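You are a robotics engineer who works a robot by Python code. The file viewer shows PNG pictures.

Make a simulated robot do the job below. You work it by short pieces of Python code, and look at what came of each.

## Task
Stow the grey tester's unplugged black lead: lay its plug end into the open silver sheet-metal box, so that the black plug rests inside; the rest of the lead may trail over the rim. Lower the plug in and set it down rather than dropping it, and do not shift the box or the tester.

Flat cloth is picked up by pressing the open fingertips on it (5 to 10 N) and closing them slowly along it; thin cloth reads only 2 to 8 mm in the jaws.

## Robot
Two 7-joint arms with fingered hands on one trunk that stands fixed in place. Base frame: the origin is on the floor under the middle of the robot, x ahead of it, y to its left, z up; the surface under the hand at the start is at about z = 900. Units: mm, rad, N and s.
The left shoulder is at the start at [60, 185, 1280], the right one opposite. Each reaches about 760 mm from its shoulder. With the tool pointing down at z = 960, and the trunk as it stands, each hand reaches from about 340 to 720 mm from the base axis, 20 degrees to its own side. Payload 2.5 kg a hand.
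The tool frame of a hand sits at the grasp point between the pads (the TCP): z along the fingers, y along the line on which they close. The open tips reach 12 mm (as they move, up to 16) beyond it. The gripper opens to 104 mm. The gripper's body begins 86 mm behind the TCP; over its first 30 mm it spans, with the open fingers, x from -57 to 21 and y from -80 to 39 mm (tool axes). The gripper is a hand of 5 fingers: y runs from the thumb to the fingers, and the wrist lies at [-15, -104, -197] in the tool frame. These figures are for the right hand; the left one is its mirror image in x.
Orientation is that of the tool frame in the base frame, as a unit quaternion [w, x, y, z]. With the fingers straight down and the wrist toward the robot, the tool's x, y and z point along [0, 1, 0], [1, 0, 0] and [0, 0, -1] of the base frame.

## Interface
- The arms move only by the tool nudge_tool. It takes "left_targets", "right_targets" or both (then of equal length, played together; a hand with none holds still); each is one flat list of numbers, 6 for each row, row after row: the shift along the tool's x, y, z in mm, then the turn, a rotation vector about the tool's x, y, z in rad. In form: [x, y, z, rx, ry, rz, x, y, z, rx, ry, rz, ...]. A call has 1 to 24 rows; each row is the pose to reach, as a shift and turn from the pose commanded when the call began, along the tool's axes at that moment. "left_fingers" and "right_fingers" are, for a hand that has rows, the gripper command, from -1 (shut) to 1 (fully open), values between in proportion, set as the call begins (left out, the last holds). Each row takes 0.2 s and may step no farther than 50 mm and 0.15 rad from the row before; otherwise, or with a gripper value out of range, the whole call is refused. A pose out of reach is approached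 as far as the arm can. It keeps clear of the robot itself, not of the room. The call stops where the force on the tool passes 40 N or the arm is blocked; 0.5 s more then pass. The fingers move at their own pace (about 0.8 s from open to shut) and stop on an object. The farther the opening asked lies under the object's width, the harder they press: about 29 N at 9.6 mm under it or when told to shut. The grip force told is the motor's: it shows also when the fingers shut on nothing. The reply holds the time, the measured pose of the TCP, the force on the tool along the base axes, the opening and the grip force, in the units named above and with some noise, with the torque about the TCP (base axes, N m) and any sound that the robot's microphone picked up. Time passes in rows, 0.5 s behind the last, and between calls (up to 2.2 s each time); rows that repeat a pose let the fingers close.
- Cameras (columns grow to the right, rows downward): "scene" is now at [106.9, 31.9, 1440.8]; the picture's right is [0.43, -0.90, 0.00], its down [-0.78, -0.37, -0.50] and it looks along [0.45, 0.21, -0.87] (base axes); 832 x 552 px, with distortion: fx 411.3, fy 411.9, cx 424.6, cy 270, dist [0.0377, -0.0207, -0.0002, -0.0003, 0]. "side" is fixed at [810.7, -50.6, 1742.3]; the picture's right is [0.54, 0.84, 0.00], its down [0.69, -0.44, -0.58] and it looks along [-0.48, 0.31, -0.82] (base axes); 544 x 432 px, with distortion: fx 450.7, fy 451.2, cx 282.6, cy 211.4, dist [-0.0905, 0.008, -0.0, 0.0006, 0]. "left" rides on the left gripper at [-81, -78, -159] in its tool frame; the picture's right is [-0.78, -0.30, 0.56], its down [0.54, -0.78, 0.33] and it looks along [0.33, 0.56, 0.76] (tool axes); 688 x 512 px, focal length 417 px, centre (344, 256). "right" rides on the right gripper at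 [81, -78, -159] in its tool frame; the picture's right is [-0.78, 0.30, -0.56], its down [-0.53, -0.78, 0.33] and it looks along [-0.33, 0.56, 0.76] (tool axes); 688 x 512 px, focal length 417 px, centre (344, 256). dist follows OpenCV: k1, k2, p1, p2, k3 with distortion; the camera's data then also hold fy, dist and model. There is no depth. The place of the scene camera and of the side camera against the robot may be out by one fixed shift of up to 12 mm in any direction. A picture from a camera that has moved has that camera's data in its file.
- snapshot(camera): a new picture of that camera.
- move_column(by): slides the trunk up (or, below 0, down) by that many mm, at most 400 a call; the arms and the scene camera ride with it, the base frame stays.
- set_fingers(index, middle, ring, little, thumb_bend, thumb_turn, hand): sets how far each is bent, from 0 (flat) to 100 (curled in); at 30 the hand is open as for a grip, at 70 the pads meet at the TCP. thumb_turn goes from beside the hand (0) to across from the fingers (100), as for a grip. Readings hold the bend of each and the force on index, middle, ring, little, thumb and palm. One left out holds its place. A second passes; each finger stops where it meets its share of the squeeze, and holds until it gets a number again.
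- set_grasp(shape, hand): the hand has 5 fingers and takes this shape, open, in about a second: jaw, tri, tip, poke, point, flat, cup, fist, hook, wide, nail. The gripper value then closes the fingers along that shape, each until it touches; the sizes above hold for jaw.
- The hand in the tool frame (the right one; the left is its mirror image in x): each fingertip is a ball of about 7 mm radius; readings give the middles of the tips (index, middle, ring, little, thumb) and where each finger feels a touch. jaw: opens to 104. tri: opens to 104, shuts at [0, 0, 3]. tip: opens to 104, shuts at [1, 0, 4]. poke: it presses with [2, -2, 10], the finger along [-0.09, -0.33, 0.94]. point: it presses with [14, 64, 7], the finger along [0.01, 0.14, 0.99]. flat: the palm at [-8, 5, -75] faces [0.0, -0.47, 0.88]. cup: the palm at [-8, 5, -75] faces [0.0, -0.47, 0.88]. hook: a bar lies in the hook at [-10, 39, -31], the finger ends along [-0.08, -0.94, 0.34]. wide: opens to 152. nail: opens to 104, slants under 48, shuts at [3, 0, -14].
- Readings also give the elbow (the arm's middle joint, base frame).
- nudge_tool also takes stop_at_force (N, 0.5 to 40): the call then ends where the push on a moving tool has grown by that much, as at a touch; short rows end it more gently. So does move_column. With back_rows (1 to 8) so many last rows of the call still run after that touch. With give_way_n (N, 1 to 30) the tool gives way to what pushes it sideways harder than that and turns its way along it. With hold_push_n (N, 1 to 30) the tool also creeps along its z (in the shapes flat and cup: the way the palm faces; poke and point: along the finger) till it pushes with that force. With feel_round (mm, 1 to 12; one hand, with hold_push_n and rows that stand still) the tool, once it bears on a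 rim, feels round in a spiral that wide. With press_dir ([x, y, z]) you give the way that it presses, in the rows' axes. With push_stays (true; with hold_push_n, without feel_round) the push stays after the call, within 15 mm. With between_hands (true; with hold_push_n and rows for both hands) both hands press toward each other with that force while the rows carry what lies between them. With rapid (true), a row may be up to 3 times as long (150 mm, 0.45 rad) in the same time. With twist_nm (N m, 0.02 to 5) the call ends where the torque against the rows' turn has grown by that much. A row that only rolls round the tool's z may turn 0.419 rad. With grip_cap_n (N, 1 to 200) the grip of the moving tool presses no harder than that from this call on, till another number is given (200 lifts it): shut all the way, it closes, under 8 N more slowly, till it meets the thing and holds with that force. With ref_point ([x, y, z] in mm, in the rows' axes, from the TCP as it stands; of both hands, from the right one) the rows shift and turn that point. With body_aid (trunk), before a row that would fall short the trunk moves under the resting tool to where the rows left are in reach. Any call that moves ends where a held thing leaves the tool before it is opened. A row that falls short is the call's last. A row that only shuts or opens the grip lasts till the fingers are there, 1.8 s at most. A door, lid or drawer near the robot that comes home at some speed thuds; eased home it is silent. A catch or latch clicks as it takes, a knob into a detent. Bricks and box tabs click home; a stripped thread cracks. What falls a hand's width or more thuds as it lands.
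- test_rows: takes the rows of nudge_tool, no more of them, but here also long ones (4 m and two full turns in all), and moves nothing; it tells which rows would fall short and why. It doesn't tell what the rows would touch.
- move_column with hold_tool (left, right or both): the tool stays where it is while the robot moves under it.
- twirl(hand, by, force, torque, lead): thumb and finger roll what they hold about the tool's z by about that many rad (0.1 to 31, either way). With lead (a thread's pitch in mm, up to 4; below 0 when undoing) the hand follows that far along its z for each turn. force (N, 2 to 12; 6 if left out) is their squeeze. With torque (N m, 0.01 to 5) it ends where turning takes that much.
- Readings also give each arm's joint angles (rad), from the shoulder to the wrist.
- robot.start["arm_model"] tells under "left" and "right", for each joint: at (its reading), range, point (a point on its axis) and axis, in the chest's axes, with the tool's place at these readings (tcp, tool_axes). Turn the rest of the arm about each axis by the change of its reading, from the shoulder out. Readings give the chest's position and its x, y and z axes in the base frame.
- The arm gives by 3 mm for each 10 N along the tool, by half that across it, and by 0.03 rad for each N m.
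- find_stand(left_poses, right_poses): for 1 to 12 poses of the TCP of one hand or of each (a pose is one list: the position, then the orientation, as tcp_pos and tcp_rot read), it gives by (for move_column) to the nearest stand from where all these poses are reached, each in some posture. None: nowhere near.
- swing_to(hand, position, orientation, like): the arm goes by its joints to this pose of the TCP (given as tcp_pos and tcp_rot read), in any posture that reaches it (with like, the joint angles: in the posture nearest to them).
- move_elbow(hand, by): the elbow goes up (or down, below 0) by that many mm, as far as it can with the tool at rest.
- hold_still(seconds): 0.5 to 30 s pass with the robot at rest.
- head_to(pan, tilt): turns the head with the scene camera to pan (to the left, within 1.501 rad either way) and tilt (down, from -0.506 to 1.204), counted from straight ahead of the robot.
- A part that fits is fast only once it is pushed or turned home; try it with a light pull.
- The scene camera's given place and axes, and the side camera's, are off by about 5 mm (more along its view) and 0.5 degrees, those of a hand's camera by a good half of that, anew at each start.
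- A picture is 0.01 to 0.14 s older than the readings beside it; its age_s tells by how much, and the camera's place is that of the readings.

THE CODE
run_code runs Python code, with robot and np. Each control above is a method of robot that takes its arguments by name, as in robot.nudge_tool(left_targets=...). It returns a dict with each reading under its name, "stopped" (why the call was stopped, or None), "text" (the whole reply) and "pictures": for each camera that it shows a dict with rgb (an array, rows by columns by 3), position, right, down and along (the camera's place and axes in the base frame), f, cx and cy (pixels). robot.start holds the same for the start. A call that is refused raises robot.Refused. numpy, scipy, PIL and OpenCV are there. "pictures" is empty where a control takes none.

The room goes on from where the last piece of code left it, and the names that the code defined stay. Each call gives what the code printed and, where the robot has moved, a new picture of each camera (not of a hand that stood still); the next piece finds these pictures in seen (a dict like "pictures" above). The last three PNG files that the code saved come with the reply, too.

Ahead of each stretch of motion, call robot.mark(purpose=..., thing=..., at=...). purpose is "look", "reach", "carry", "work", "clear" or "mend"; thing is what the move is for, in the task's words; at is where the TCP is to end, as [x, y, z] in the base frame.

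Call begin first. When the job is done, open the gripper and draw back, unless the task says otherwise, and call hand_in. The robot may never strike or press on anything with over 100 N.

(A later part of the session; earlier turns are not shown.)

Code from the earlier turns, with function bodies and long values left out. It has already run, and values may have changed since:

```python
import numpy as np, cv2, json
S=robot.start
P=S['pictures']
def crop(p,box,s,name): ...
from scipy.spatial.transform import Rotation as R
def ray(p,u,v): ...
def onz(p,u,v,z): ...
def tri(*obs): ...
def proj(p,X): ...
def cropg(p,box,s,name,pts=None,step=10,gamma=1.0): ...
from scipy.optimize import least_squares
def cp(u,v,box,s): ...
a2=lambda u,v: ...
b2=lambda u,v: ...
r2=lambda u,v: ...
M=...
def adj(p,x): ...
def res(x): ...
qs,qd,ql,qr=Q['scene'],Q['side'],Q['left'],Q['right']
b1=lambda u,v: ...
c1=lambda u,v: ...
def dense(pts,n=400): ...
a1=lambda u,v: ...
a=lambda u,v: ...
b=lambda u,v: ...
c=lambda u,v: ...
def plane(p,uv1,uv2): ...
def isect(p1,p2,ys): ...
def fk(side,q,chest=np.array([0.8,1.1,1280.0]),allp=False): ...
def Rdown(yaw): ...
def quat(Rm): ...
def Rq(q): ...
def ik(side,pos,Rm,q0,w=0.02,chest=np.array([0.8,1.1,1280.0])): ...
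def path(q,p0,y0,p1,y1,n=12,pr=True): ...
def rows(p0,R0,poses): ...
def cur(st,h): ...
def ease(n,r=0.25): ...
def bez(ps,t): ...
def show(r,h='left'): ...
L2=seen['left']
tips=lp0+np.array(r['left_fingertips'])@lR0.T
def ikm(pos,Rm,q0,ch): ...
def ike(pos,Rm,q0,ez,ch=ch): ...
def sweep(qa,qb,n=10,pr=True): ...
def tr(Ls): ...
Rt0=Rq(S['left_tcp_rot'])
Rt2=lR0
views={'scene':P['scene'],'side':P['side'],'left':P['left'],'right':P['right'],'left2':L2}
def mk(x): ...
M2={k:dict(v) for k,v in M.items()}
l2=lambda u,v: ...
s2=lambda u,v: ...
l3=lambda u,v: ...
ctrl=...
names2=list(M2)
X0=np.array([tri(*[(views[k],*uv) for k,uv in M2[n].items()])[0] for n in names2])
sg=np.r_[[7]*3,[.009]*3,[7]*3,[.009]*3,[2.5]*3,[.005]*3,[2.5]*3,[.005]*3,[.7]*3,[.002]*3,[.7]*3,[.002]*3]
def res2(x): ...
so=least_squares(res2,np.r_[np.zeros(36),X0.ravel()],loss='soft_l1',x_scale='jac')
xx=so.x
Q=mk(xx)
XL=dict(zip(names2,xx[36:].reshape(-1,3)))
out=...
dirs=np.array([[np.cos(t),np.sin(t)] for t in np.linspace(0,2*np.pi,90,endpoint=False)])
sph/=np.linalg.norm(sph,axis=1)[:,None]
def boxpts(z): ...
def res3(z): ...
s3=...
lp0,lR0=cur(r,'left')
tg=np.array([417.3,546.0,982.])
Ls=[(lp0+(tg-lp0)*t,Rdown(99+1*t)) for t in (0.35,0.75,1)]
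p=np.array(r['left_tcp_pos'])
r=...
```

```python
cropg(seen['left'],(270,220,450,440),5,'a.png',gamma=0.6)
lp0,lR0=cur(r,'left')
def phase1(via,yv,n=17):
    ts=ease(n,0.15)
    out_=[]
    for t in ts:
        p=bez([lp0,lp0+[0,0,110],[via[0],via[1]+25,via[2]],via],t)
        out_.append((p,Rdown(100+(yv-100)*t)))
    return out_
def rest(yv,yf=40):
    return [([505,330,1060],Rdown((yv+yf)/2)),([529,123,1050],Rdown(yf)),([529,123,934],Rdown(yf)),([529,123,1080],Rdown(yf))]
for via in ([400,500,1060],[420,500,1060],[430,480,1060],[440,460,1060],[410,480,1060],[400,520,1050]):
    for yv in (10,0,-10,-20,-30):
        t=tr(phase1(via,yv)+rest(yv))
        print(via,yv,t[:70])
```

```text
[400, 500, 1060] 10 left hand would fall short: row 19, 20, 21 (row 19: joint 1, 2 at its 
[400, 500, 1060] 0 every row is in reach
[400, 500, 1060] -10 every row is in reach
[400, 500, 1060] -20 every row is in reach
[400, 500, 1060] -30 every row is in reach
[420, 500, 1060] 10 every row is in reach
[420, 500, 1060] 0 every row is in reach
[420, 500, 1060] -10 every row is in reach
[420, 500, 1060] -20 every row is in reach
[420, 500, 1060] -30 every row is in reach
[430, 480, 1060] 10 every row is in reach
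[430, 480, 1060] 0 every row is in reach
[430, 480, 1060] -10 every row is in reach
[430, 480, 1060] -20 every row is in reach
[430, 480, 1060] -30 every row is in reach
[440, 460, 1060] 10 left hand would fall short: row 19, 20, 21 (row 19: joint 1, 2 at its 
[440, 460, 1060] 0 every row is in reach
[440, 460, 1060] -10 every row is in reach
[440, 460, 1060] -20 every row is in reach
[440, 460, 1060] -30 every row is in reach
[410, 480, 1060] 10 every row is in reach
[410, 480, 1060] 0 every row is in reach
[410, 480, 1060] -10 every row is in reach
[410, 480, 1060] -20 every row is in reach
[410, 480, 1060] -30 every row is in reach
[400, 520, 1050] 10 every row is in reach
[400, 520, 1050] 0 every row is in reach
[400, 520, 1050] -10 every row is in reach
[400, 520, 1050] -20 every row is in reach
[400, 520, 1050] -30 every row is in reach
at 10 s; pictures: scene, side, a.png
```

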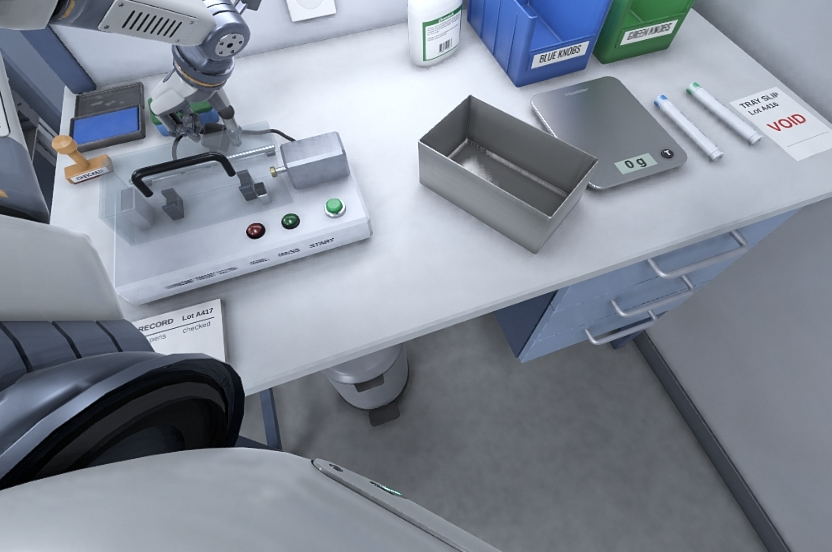

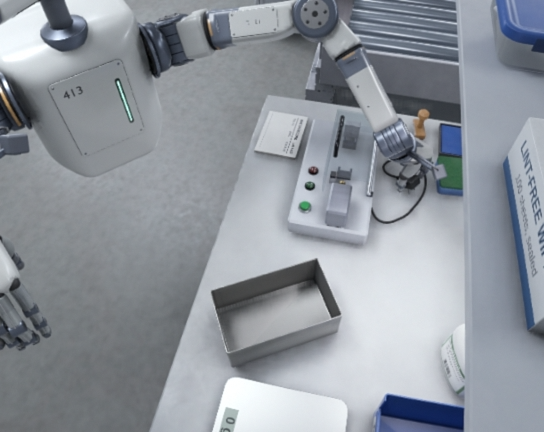

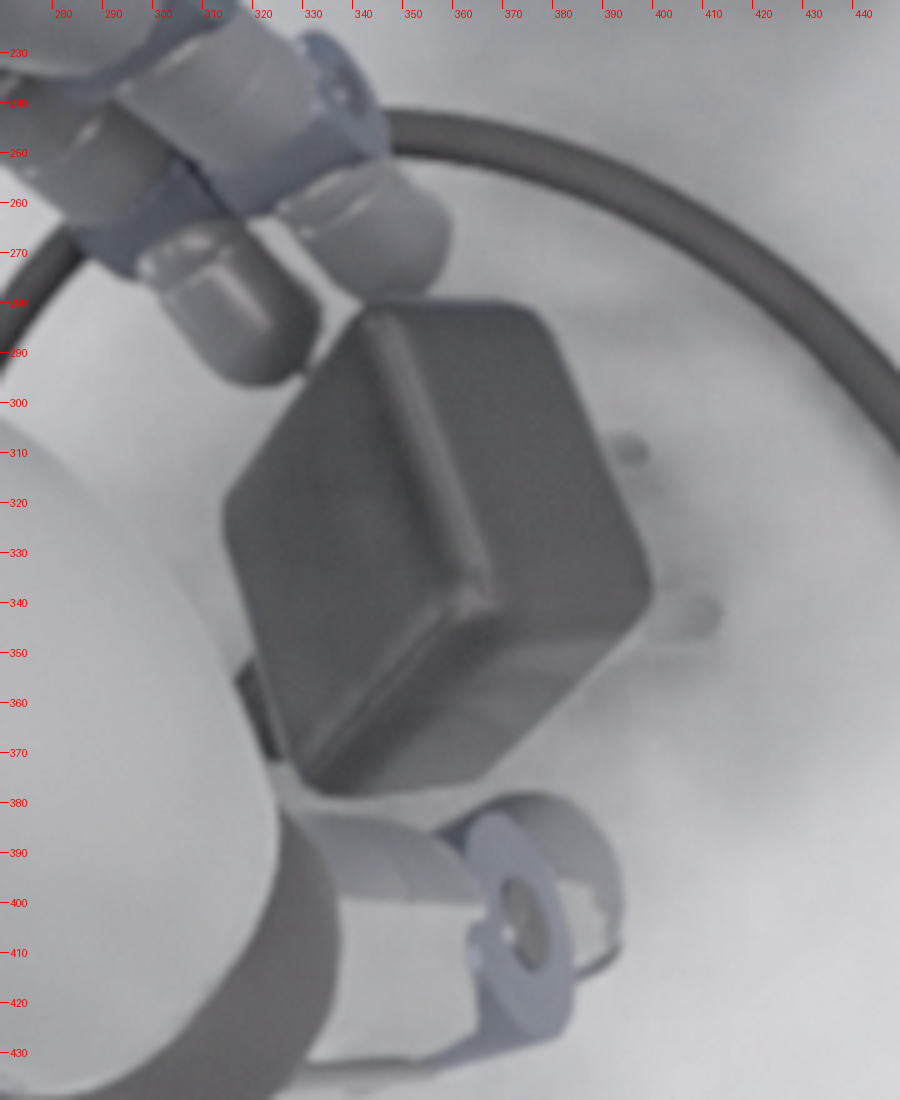

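```python
r=robot.nudge_tool(left_targets=[0,0,0,0,0,0],left_fingers=-1,grip_cap_n=20)
print('\n'.join(l for l in r['text'].split('\n') if not l.startswith('right')))
cropg(robot.snapshot(camera='left')['pictures']['left'],(270,220,450,440),5,'a.png',gamma=0.6)
```

```text
time_s: 11.0
left_tcp_pos: [416.8, 546.6, 932.7]
left_tcp_rot: [-0.002, -0.089, 0.996, -0.001]
left_force: [0.6, 0.4, -0.8]
left_mean force: [-0.16, 0.11, -0.01]
left_torque: [0.02, -0.01, 0.0]
left_opening: 28.9
left_grip_force: 19.7
left_shape: tri
left_bend: [59.0, 59.0, 98.0, 99.0, 58.0, 100.0]
left_finger forces: [9.7, 8.8, 0.0, 0.0, 18.5, 0.1]
left_fingertips: [[-8.3, 22.0, 3.6], [8.5, 22.3, 3.6], [24.6, -6.5, -60.5], [35.7, -6.7, -65.4], [-0.1, -22.6, 3.1]]
left_touch: [[-8.2, 17.0, 4.1], [8.8, 18.6, 4.5], -, -, [0.2, -18.0, 2.7]]
left_joint angles: [-1.134, 2.175, 0.347, 1.246, 1.463, -1.096, 2.061]
left_elbow: [211.7, 404.1, 1280.3]
left joints allow a turn about the tool's z of: [1.222, -0.175]
trunk travel left (down, up): [-625.0, 315.0]
chest position: [0.7, 0.1, 1230.7]
chest axes: [[1.0, 0.0, 0.0], [0.0, 1.0, 0.0], [0.0, 0.0, 1.0]]
head pan, tilt: [0.445, 1.051]
at 11 s; pictures: scene, left, side, a.png
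```

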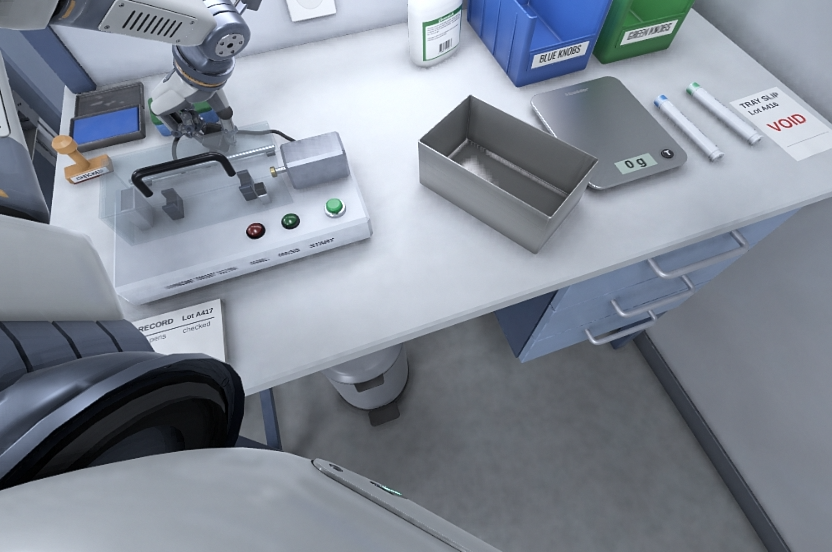

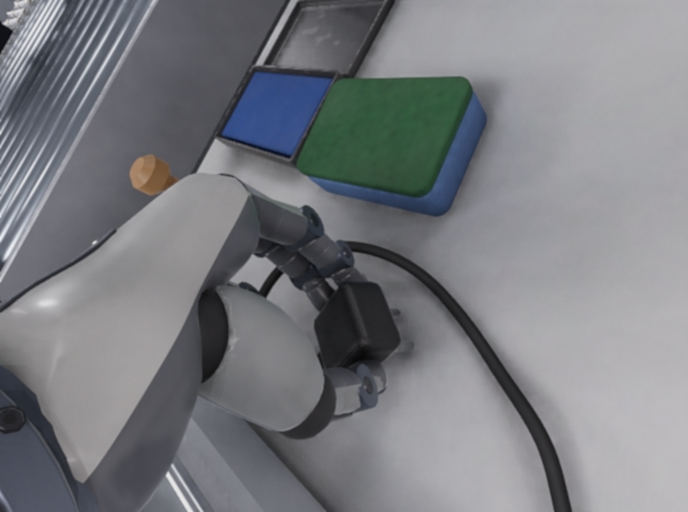

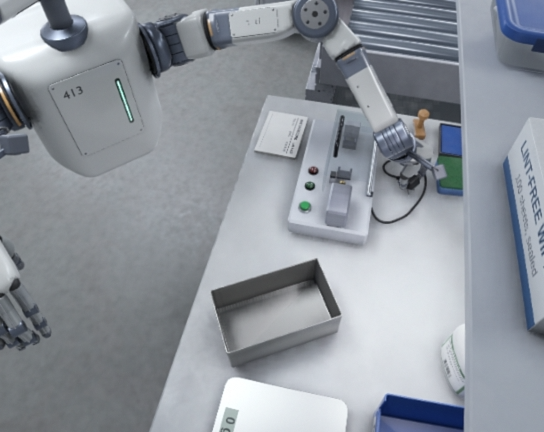

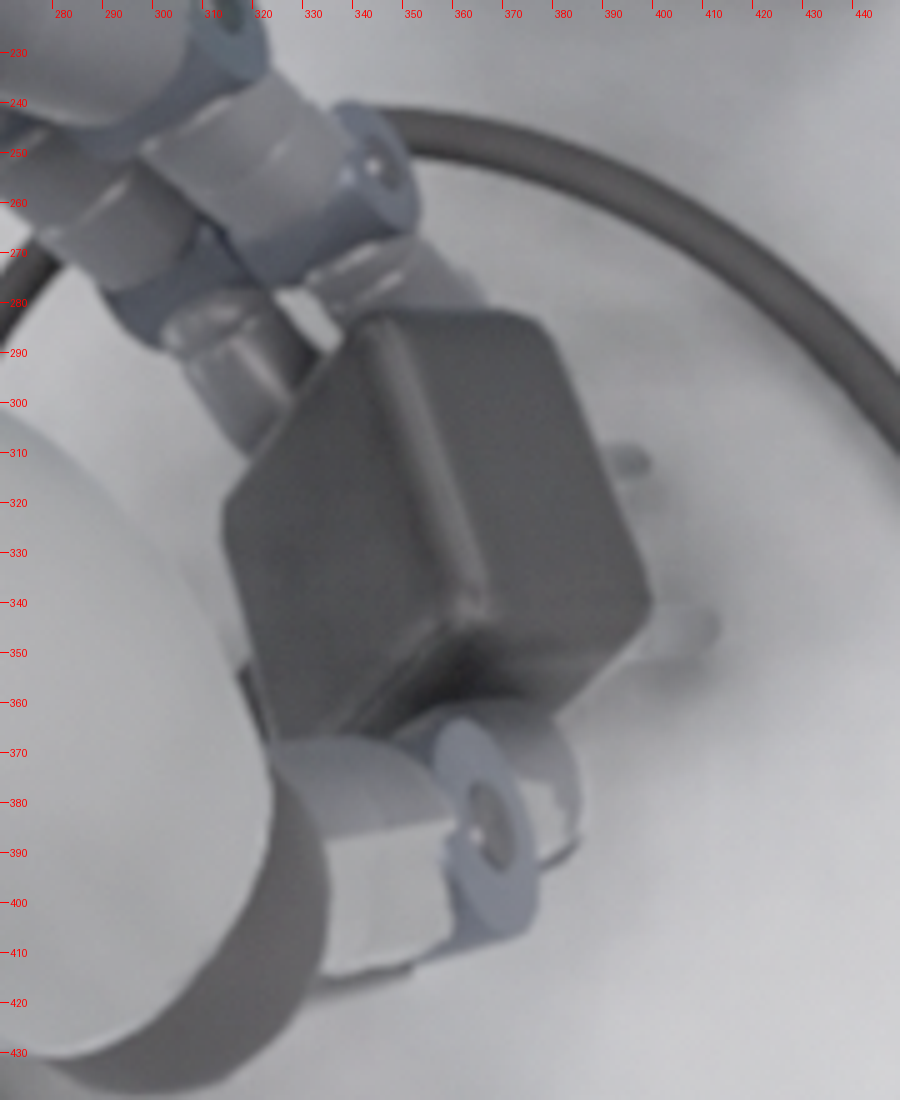

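```python
def L_(r): print('\n'.join(l for l in r['text'].split('\n') if not l.startswith(('right','chest axes','head'))))
lp0,lR0=cur(r,'left')
via=np.array([428,482,1062.]);yv=0
n=17;ts=ease(n,0.15);ty=np.r_[0,ease(n-1,0.15)]
Ls=[(bez([lp0,lp0+[0,0,115],[via[0]-4,via[1]+30,via[2]],via],t),Rdown(100+(yv-100)*u)) for t,u in zip(ts,ty)]
t=tr(Ls+rest(yv));print(t)
if 'every row' in t:
    robot.mark(purpose='carry',thing='black plug',at=[529,123,934])
    r=robot.nudge_tool(left_targets=rows(lp0,lR0,Ls));L_(r)
```

```text
every row is in reach
time_s: 14.8
left_tcp_pos: [427.7, 481.1, 1061.9]
left_tcp_rot: [0.0, 0.706, 0.708, 0.001]
left_force: [0.4, 0.1, -0.4]
left_torque: [0.02, -0.02, 0.03]
left_opening: 28.3
left_grip_force: 19.3
left_shape: tri
left_bend: [59.0, 59.0, 100.0, 100.0, 58.0, 100.0]
left_finger forces: [9.6, 8.9, 0.0, 0.0, 18.4, 0.1]
left_fingertips: [[-8.3, 22.0, 3.6], [8.5, 22.3, 3.6], [24.7, -5.2, -65.0], [36.7, -6.2, -71.3], [-0.1, -22.6, 3.1]]
left_touch: [[-7.9, 17.5, 4.6], [8.3, 17.2, 3.9], -, -, [-0.2, -18.5, 3.6]]
left_joint angles: [0.37, 1.721, -0.422, 1.546, 1.773, -0.883, -0.105]
left_elbow: [68.8, 451.7, 1268.4]
left joints allow a turn about the tool's z of: [1.222, -2.618]
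trunk travel left (down, up): [-625.0, 315.0]
chest position: [0.8, 0.2, 1230.7]
at 15 s; pictures: scene, left, side
```

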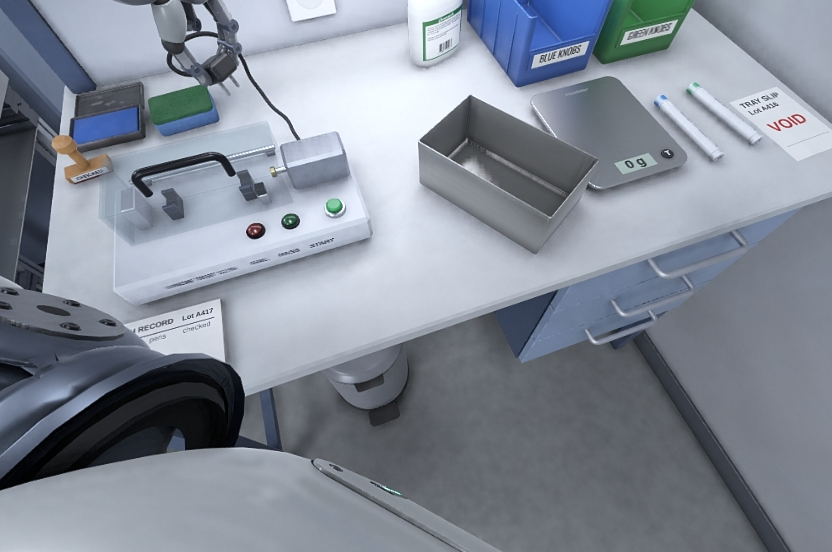

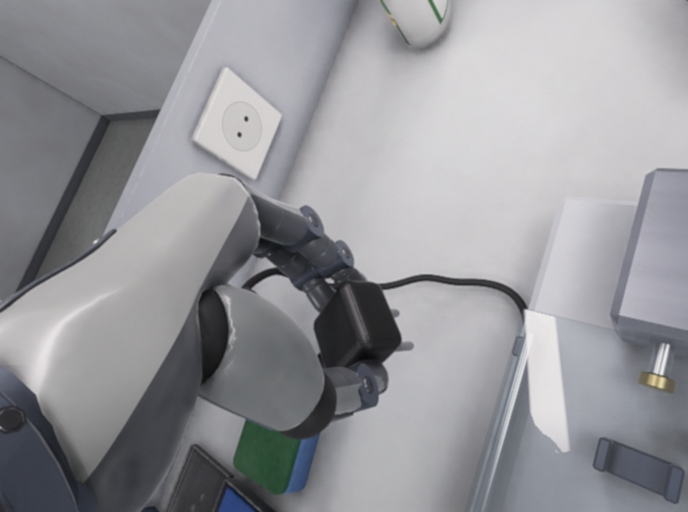

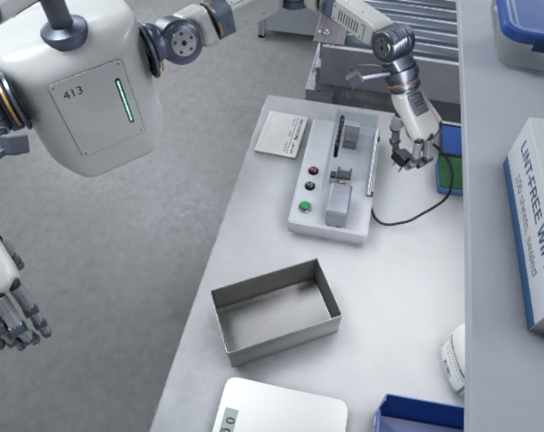

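```python
cropg(seen['scene'],(130,0,330,160),6,'a.png',gamma=0.7,step=20)
cropg(seen['side'],(350,80,480,250),6,'b.png',gamma=0.7,step=20)
lp0,lR0=cur(r,'left')
for yf in (45,35,25):
    n=12;ts=ease(n,.25)
    Ls=[(bez([lp0,[490,420,1065],[520,260,1060],[529,126,1040]],t),Rdown(yf*t)) for t in ts]
    print(yf,tr(Ls+[([529,126,934],Rdown(yf)),([529,126,1080],Rdown(yf))]))
```

```text
45 every row is in reach
35 every row is in reach
25 every row is in reach
at 15 s; pictures: scene, side, a.png, b.png
```

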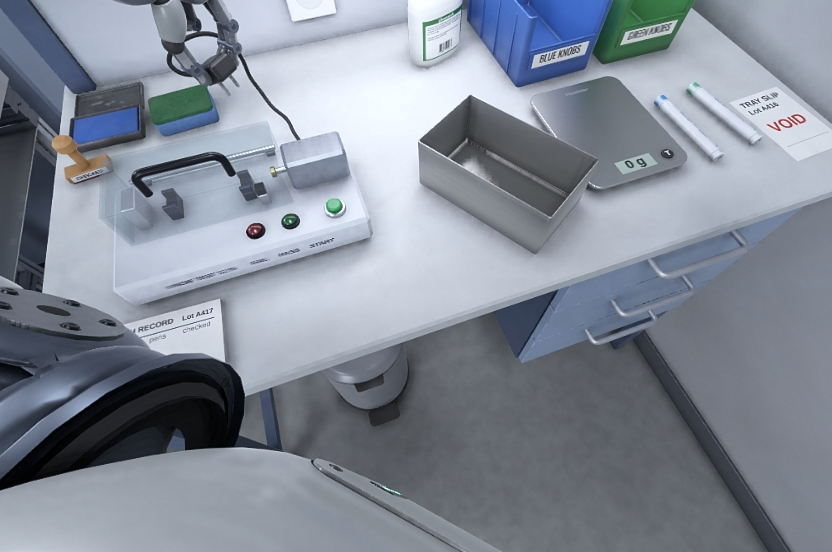

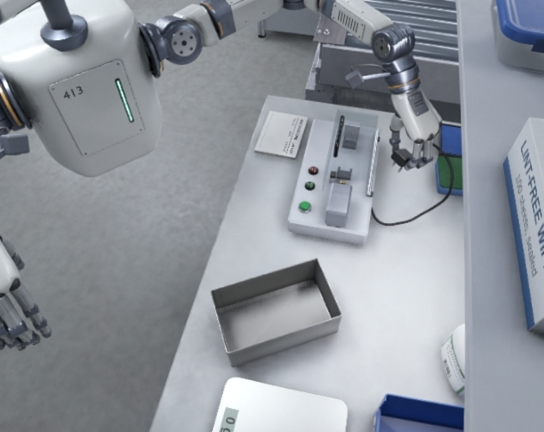

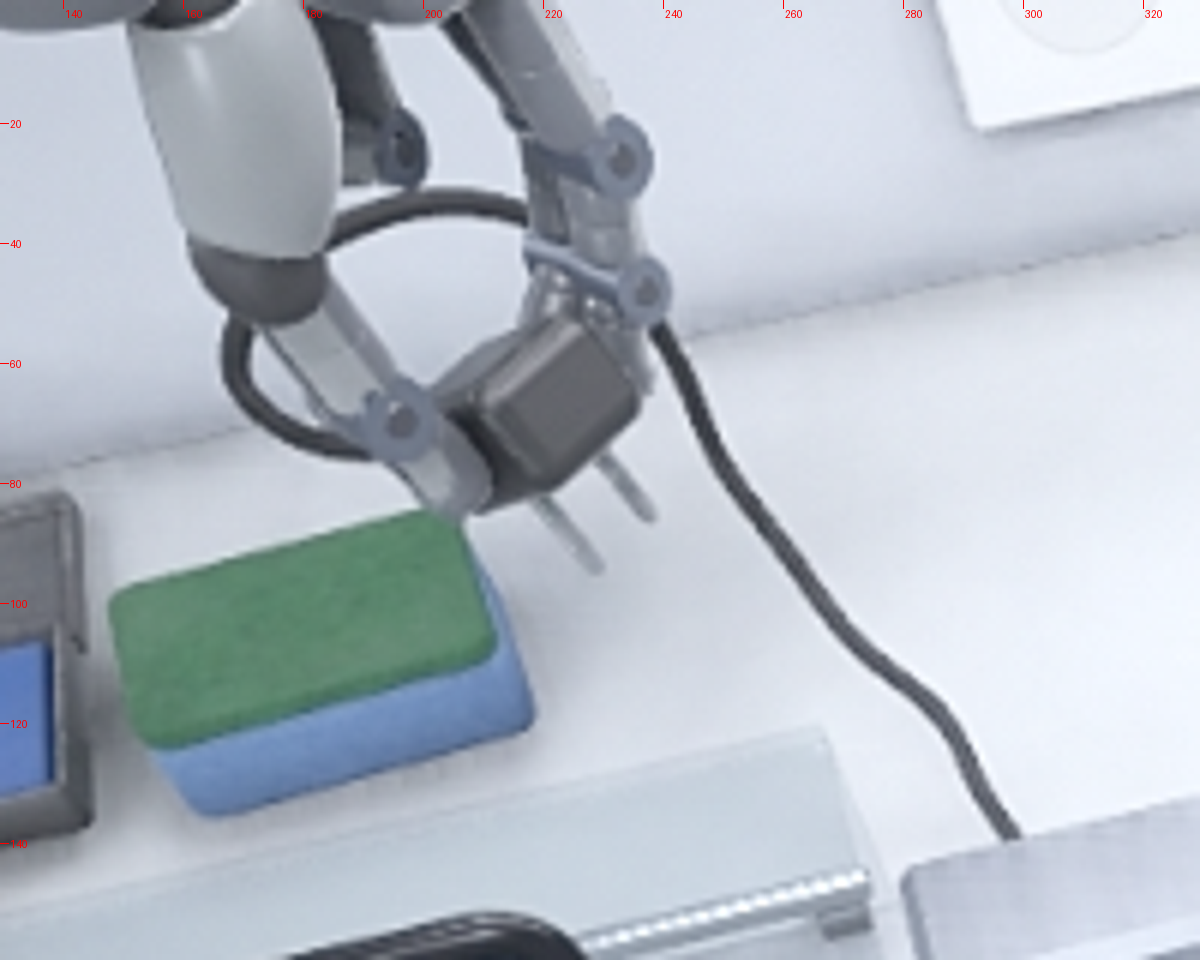

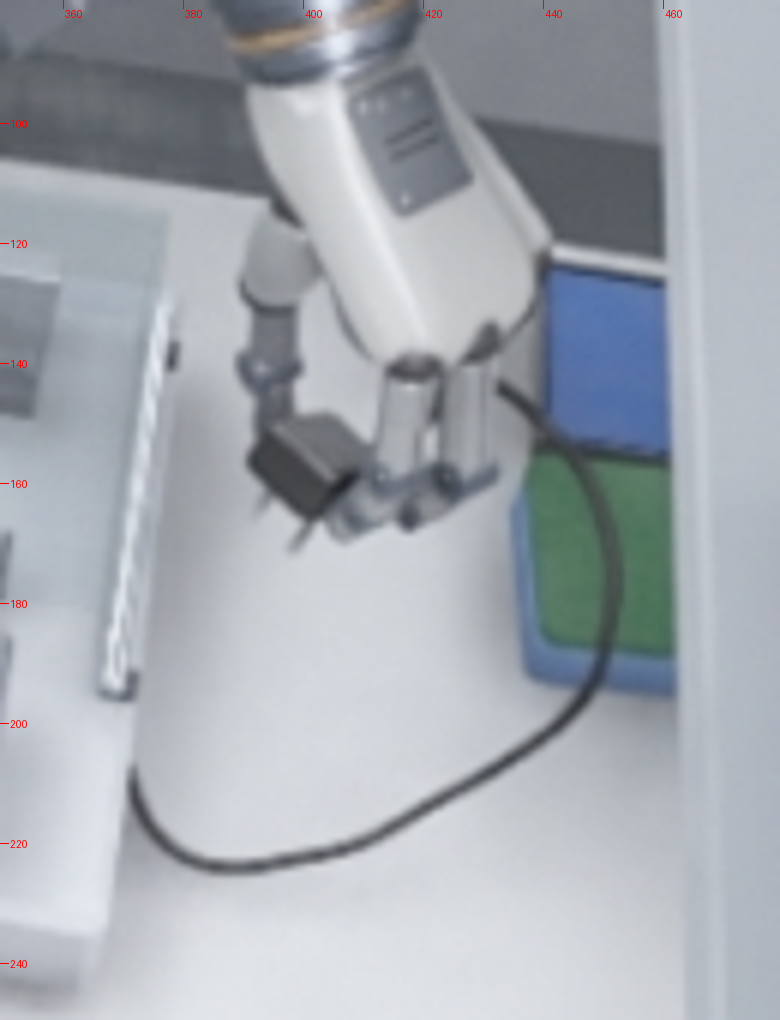

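```python
robot.mark(purpose='carry',thing='black plug',at=[529,126,934])
n=11;ts=ease(n,.25)
Ls=[(bez([lp0,[490,420,1065],[515,310,1060],[522,215,1050]],t),Rdown(20*t)) for t in ts]
t=tr(Ls+[([529,126,1040],Rdown(40)),([529,126,934],Rdown(40))]);print(t)
if 'every row' in t:
    r=robot.nudge_tool(left_targets=rows(lp0,lR0,Ls));L_(r)
```

```text
every row is in reach
time_s: 17.5
left_tcp_pos: [522.7, 214.2, 1051.0]
left_tcp_rot: [0.002, 0.572, 0.82, -0.001]
left_force: [0.6, 0.7, -0.8]
left_torque: [0.04, 0.03, -0.01]
left_opening: 28.2
left_grip_force: 19.5
left_shape: tri
left_bend: [59.0, 59.0, 100.0, 100.0, 58.0, 100.0]
left_finger forces: [9.2, 10.4, 0.0, 0.0, 19.3, 0.0]
left_fingertips: [[-8.1, 21.2, 3.9], [8.5, 22.3, 3.6], [24.8, -3.8, -65.2], [36.7, -6.2, -71.3], [1.5, -23.2, 3.3]]
left_touch: [[-7.8, 16.8, 4.6], [9.5, 16.5, 3.8], -, -, [1.4, -19.1, 2.8]]
left_joint angles: [0.963, 0.674, -0.667, 1.808, 0.574, -1.777, 0.929]
left_elbow: [248.3, 345.9, 1120.1]
left joints allow a turn about the tool's z of: [2.269, -1.92]
trunk travel left (down, up): [-625.0, 315.0]
chest position: [0.7, 0.2, 1230.7]
at 17 s; pictures: scene, left, side
```

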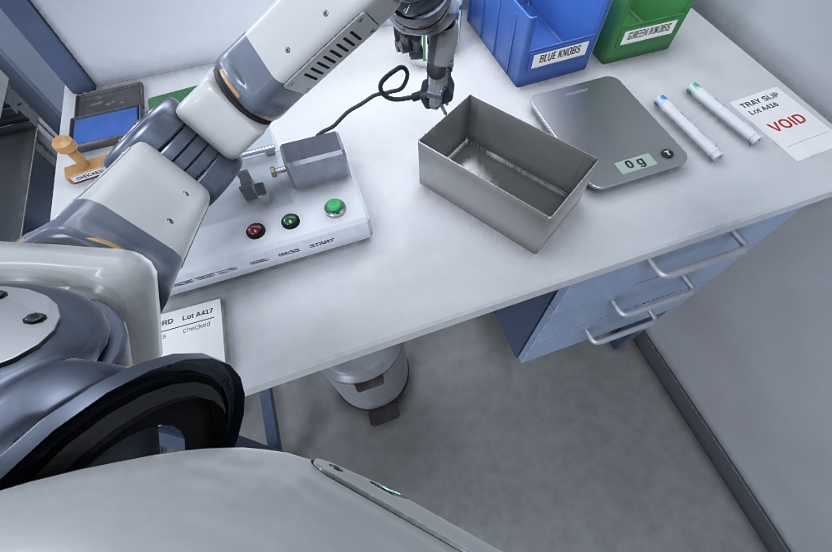

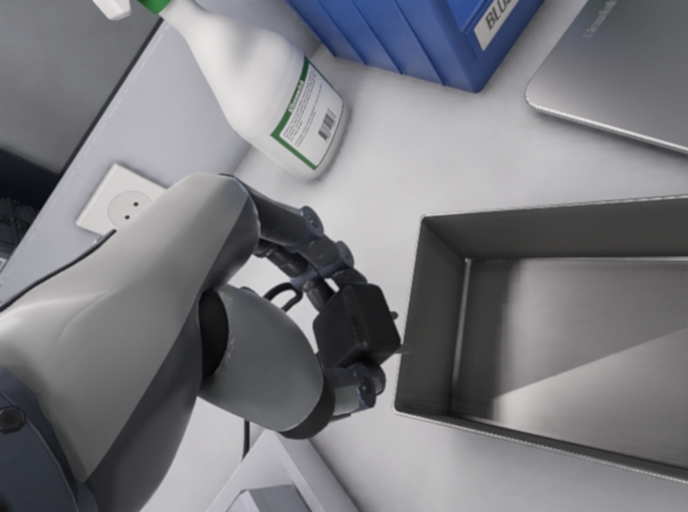

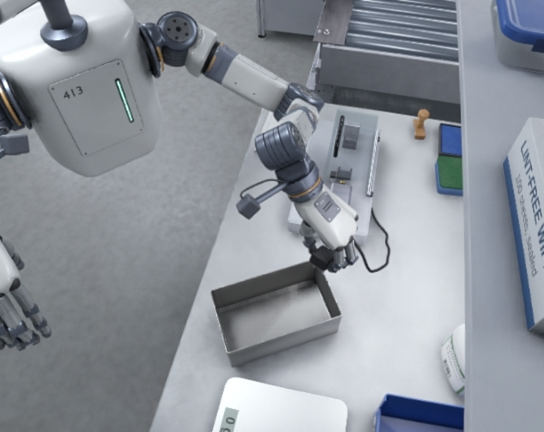

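```python
def cs(p): 
    return adj(p,xx[0:6])
def cd(p): return adj(p,xx[6:12])
def cl(p,Rt):
    e=xx[12:18];return adj(p,np.r_[Rt@e[:3],Rt@e[3:]])
sc3,sd3=cs(seen['scene']),cd(seen['side'])
cropg(sc3,(305,30,475,160),7,'a.png',gamma=0.7,step=10)
cropg(sd3,(295,190,405,290),10,'b.png',gamma=0.7,step=10)
cropg(seen['left'],(210,230,450,470),4,'c.png',gamma=0.6,step=20)
```

```text
at 17 s; pictures: a.png, b.png, c.png
```

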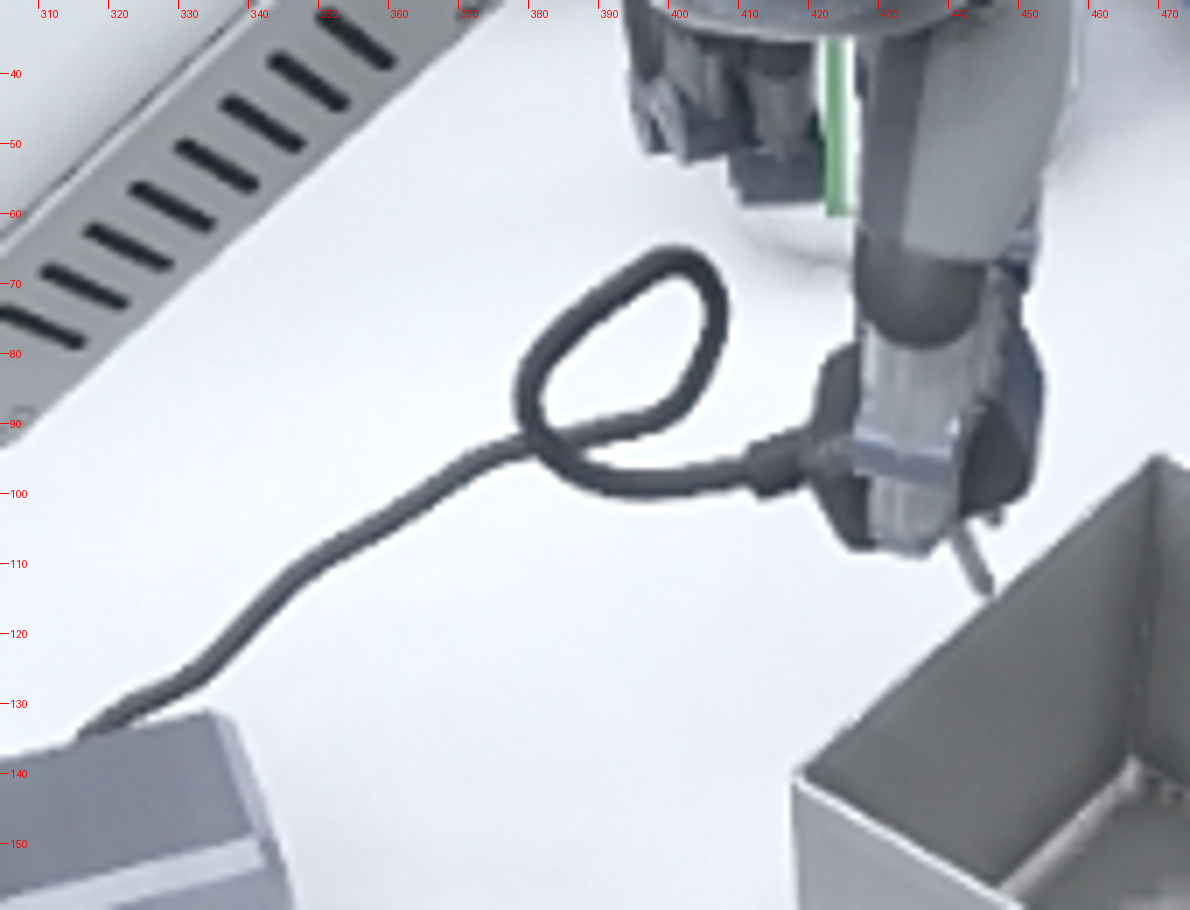

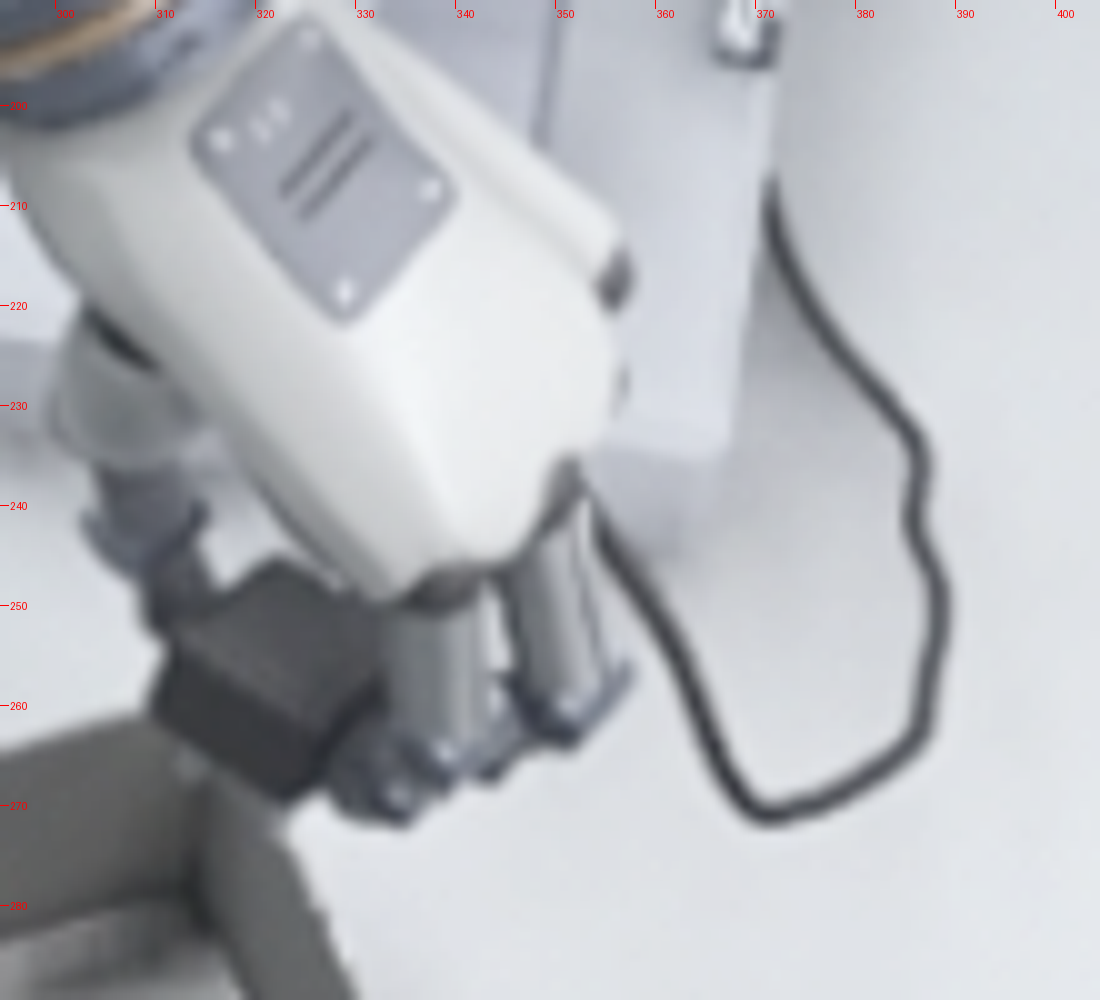

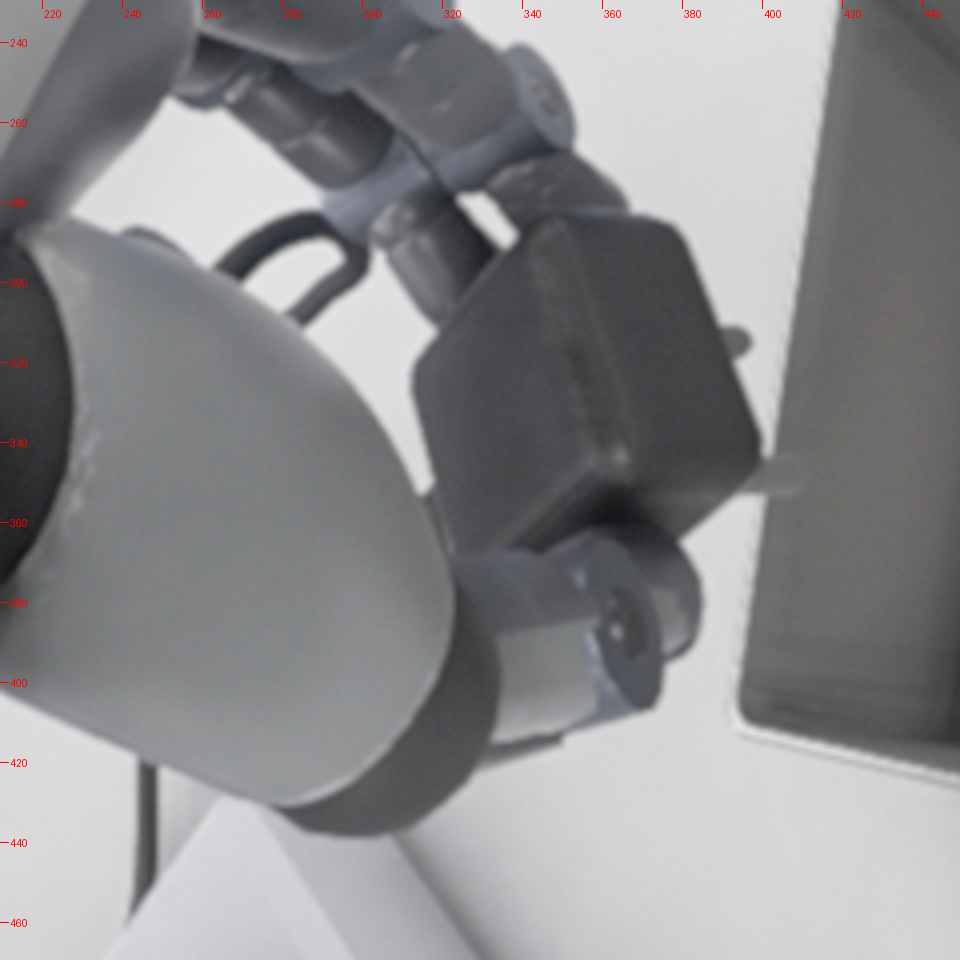

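```python
T0=np.array([427.7,481.1,1061.9]);R0=Rdown(0)
def onx(p,uv,xt):
    o,d=ray(p,*uv);o=R0.T@(o-T0);d=R0.T@d
    return (o+d*(xt-o[0])/d[0]).round(0)
s6=lambda u,v:cp(u,v,(130,0),6);d6=lambda u,v:cp(u,v,(350,80),6)
for nme,uv,xt in [('idx PIP',(622,158),-17),('idx PIP out',(655,160),-17),('idx DIP out',(672,290),-16),('th IP',(402,422),-9),('th IP out',(368,440),-9),('th MCP out',(195,270),0),('th base out',(130,40),0),('ring PIP',(405,150),17)]:
    print(nme,onx(sc3,s6(*uv),xt))
for nme,uv,xt in [('mid PIP out',(495,478),18),('th MCP out',(240,290),-5),('little mcp',(545,255),55),('idx PIP',(385,485),-17)]:
    print(nme,onx(sd3,d6(*uv),xt))
s7=lambda u,v:cp(u,v,(305,30),7);d7=lambda u,v:cp(u,v,(295,190),10)
lp0,lR0=cur(r,'left')
for nme,uv,xt in [('little PIP',(650,140),45),('ring PIP',(685,150),28)]:
    o,d=ray(sc3,*s7(*uv));o=lR0.T@(o-lp0);d=lR0.T@d
    print(nme,[(o+d*(y-o[1])/d[1]).round(0).tolist() for y in (0,15,30)])
scp=dense([s7(*p) for p in [(85,735),(200,675),(300,580),(400,515),(480,460),(570,436),(660,416),(700,370),(714,310),(680,260),(620,285),(545,350),(527,400),(550,450),(620,483),(700,480),(750,472)]])
for uv in [(772,220),(830,330),(915,440),(915,520),(938,600),(920,730),(850,790),(765,815),(715,745),(670,640),(600,530)]:
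    zs=np.arange(900,1080,.5);X=np.array([onz(sd3,*d7(*uv),z) for z in zs])
    d1=np.linalg.norm(proj(sc3,X)[:,None]-scp[None],axis=2).min(1)
    idx=[i for i in range(1,len(zs)-1) if d1[i]<1.5 and d1[i]<=d1[i-1] and d1[i]<=d1[i+1]]
    print(uv,[X[i].round(0).tolist() for i in idx])
cl3=cl(seen['left'],lR0)
print(proj(cl3,[XL['A'],XL['B'],XL['Ain']]).round(1))
cropg(cl3,(370,190,520,440),4,'a.png',pts=proj(cl3,[XL['A'],XL['B'],XL['Ain']]))
```

```text
idx PIP [-17.  36. -35.]
idx PIP out [-17.  44. -31.]
idx DIP out [-16.  36.  -7.]
th IP [ -9. -34. -18.]
th IP out [ -9. -43. -20.]
th MCP out [  0. -51. -57.]
th base out [  0. -40. -91.]
ring PIP [ 17.  14. -40.]
mid PIP out [ 18.  54. -32.]
th MCP out [ -5. -48. -43.]
little mcp [ 55.  19. -83.]
idx PIP [-17.  39. -35.]
little PIP [[48.0, 0.0, -48.0], [51.0, 15.0, -39.0], [53.0, 30.0, -29.0]]
ring PIP [[42.0, 0.0, -47.0], [45.0, 15.0, -37.0], [47.0, 30.0, -27.0]]
(772, 220) []
(830, 330) []
(915, 440) [[497.0, 411.0, 922.0]]
(915, 520) [[515.0, 394.0, 930.0], [515.0, 393.0, 930.0]]
(938, 600) [[538.0, 377.0, 946.0]]
(920, 730) [[566.0, 342.0, 968.0], [573.0, 331.0, 991.0], [574.0, 330.0, 992.0], [574.0, 330.0, 994.0]]
(850, 790) [[570.0, 321.0, 972.0], [572.0, 318.0, 979.0], [584.0, 299.0, 1018.0]]
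(765, 815) [[566.0, 302.0, 976.0], [573.0, 292.0, 998.0], [574.0, 291.0, 999.0], [575.0, 290.0, 1001.0], [575.0, 289.0, 1003.0], [576.0, 289.0, 1005.0]]
(715, 745) [[553.0, 299.0, 987.0], [558.0, 292.0, 1002.0], [566.0, 281.0, 1024.0]]
(670, 640) [[536.0, 298.0, 1002.0], [539.0, 295.0, 1010.0], [551.0, 279.0, 1043.0]]
(600, 530) [[518.0, 293.0, 1021.0], [519.0, 292.0, 1024.0], [532.0, 276.0, 1056.0]]
[[420.7 214.1]
 [391.  406.7]
 [465.8 255.9]]
at 17 s; pictures: a.png
```

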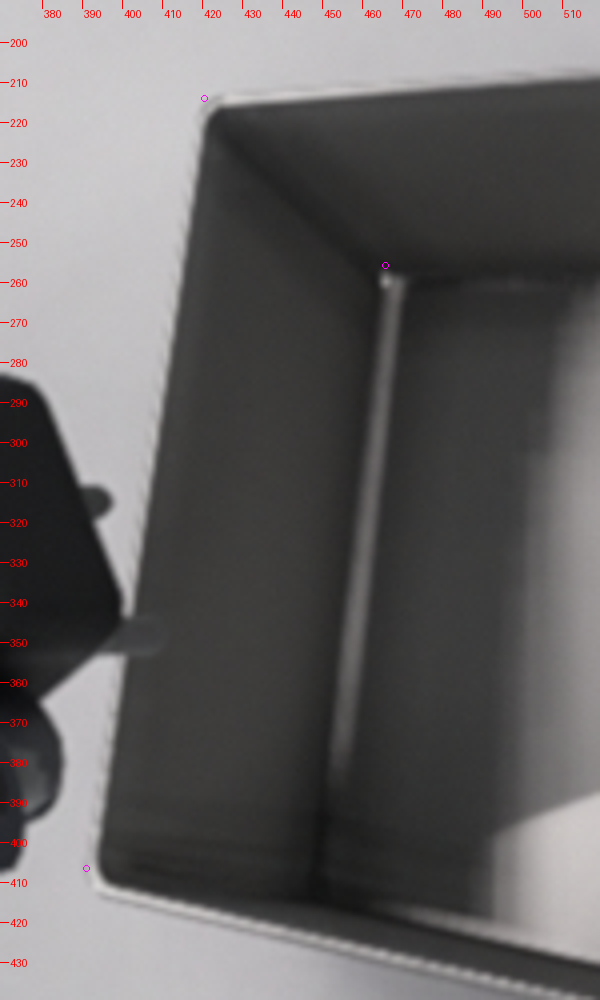

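```python
robot.mark(purpose='carry',thing='black plug',at=[532,134,934])
lp0,lR0=cur(r,'left')
n=10;ts=ease(n,.25)
Ls=[(bez([lp0,[529,150,1056],[532,134,1052],[532,134,985]],t),Rdown(20+22*min(1,t*1.25))) for t in ts]
Ls+=[Ls[-1]]*2
t=tr(Ls+[([532,134,930],Rdown(42))]);print(t)
if 'every row' in t:
    r=robot.nudge_tool(left_targets=rows(lp0,lR0,Ls));L_(r)
```

```text
every row is in reach
time_s: 20.1
left_tcp_pos: [531.4, 134.5, 983.6]
left_tcp_rot: [-0.003, 0.41, 0.912, 0.0]
left_force: [1.0, 1.1, -0.5]
left_mean force: [1.01, 0.47, 0.08]
left_torque: [0.03, 0.02, -0.04]
left_opening: 28.1
left_grip_force: 19.2
left_shape: tri
left_bend: [59.0, 59.0, 100.0, 100.0, 58.0, 100.0]
left_finger forces: [9.2, 10.2, 0.0, 0.0, 18.7, 0.0]
left_fingertips: [[-8.1, 21.2, 3.9], [8.5, 22.3, 3.6], [24.8, -3.8, -65.2], [36.7, -6.2, -71.3], [-0.1, -22.4, 3.5]]
left_touch: [[-8.6, 16.4, 4.5], [8.0, 16.8, 3.5], -, -, [0.4, -18.4, 2.8]]
left_joint angles: [0.967, 0.337, -0.887, 1.576, 0.264, -1.923, 1.377]
left_elbow: [279.4, 260.3, 1091.3]
left joints allow a turn about the tool's z of: [2.618, -1.222]
trunk travel left (down, up): [-625.0, 315.0]
chest position: [0.8, 0.2, 1230.3]
at 20 s; pictures: scene, left, side
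```

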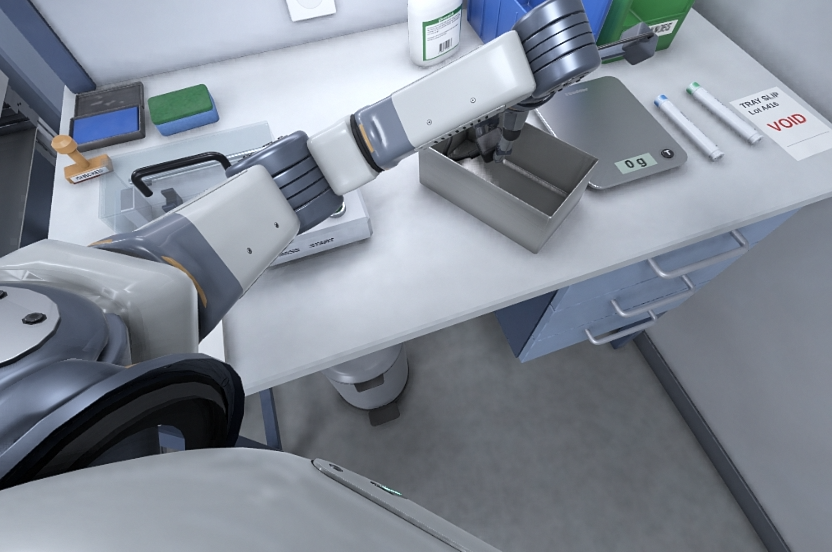

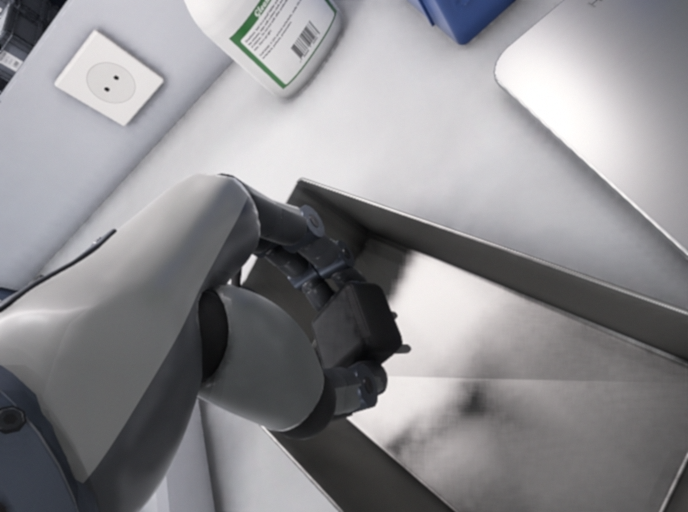

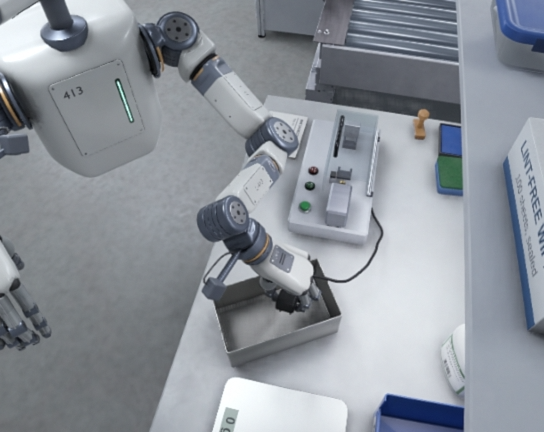

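```python
sc4,sd4=cs(seen['scene']),cd(seen['side']);lp0,lR0=cur(r,'left');cl4=cl(seen['left'],lR0)
BX=[XL[k] for k in 'ABCD']
cropg(sd4,(255,195,400,335),7,'a.png',gamma=0.6,pts=proj(sd4,BX))
cropg(sc4,(405,95,565,225),7,'b.png',gamma=0.6,pts=proj(sc4,BX))
cropg(cl4,(190,160,470,470),3.5,'c.png',gamma=0.6,pts=proj(cl4,BX),step=20)
```

```text
at 20 s; pictures: a.png, b.png, c.png
```

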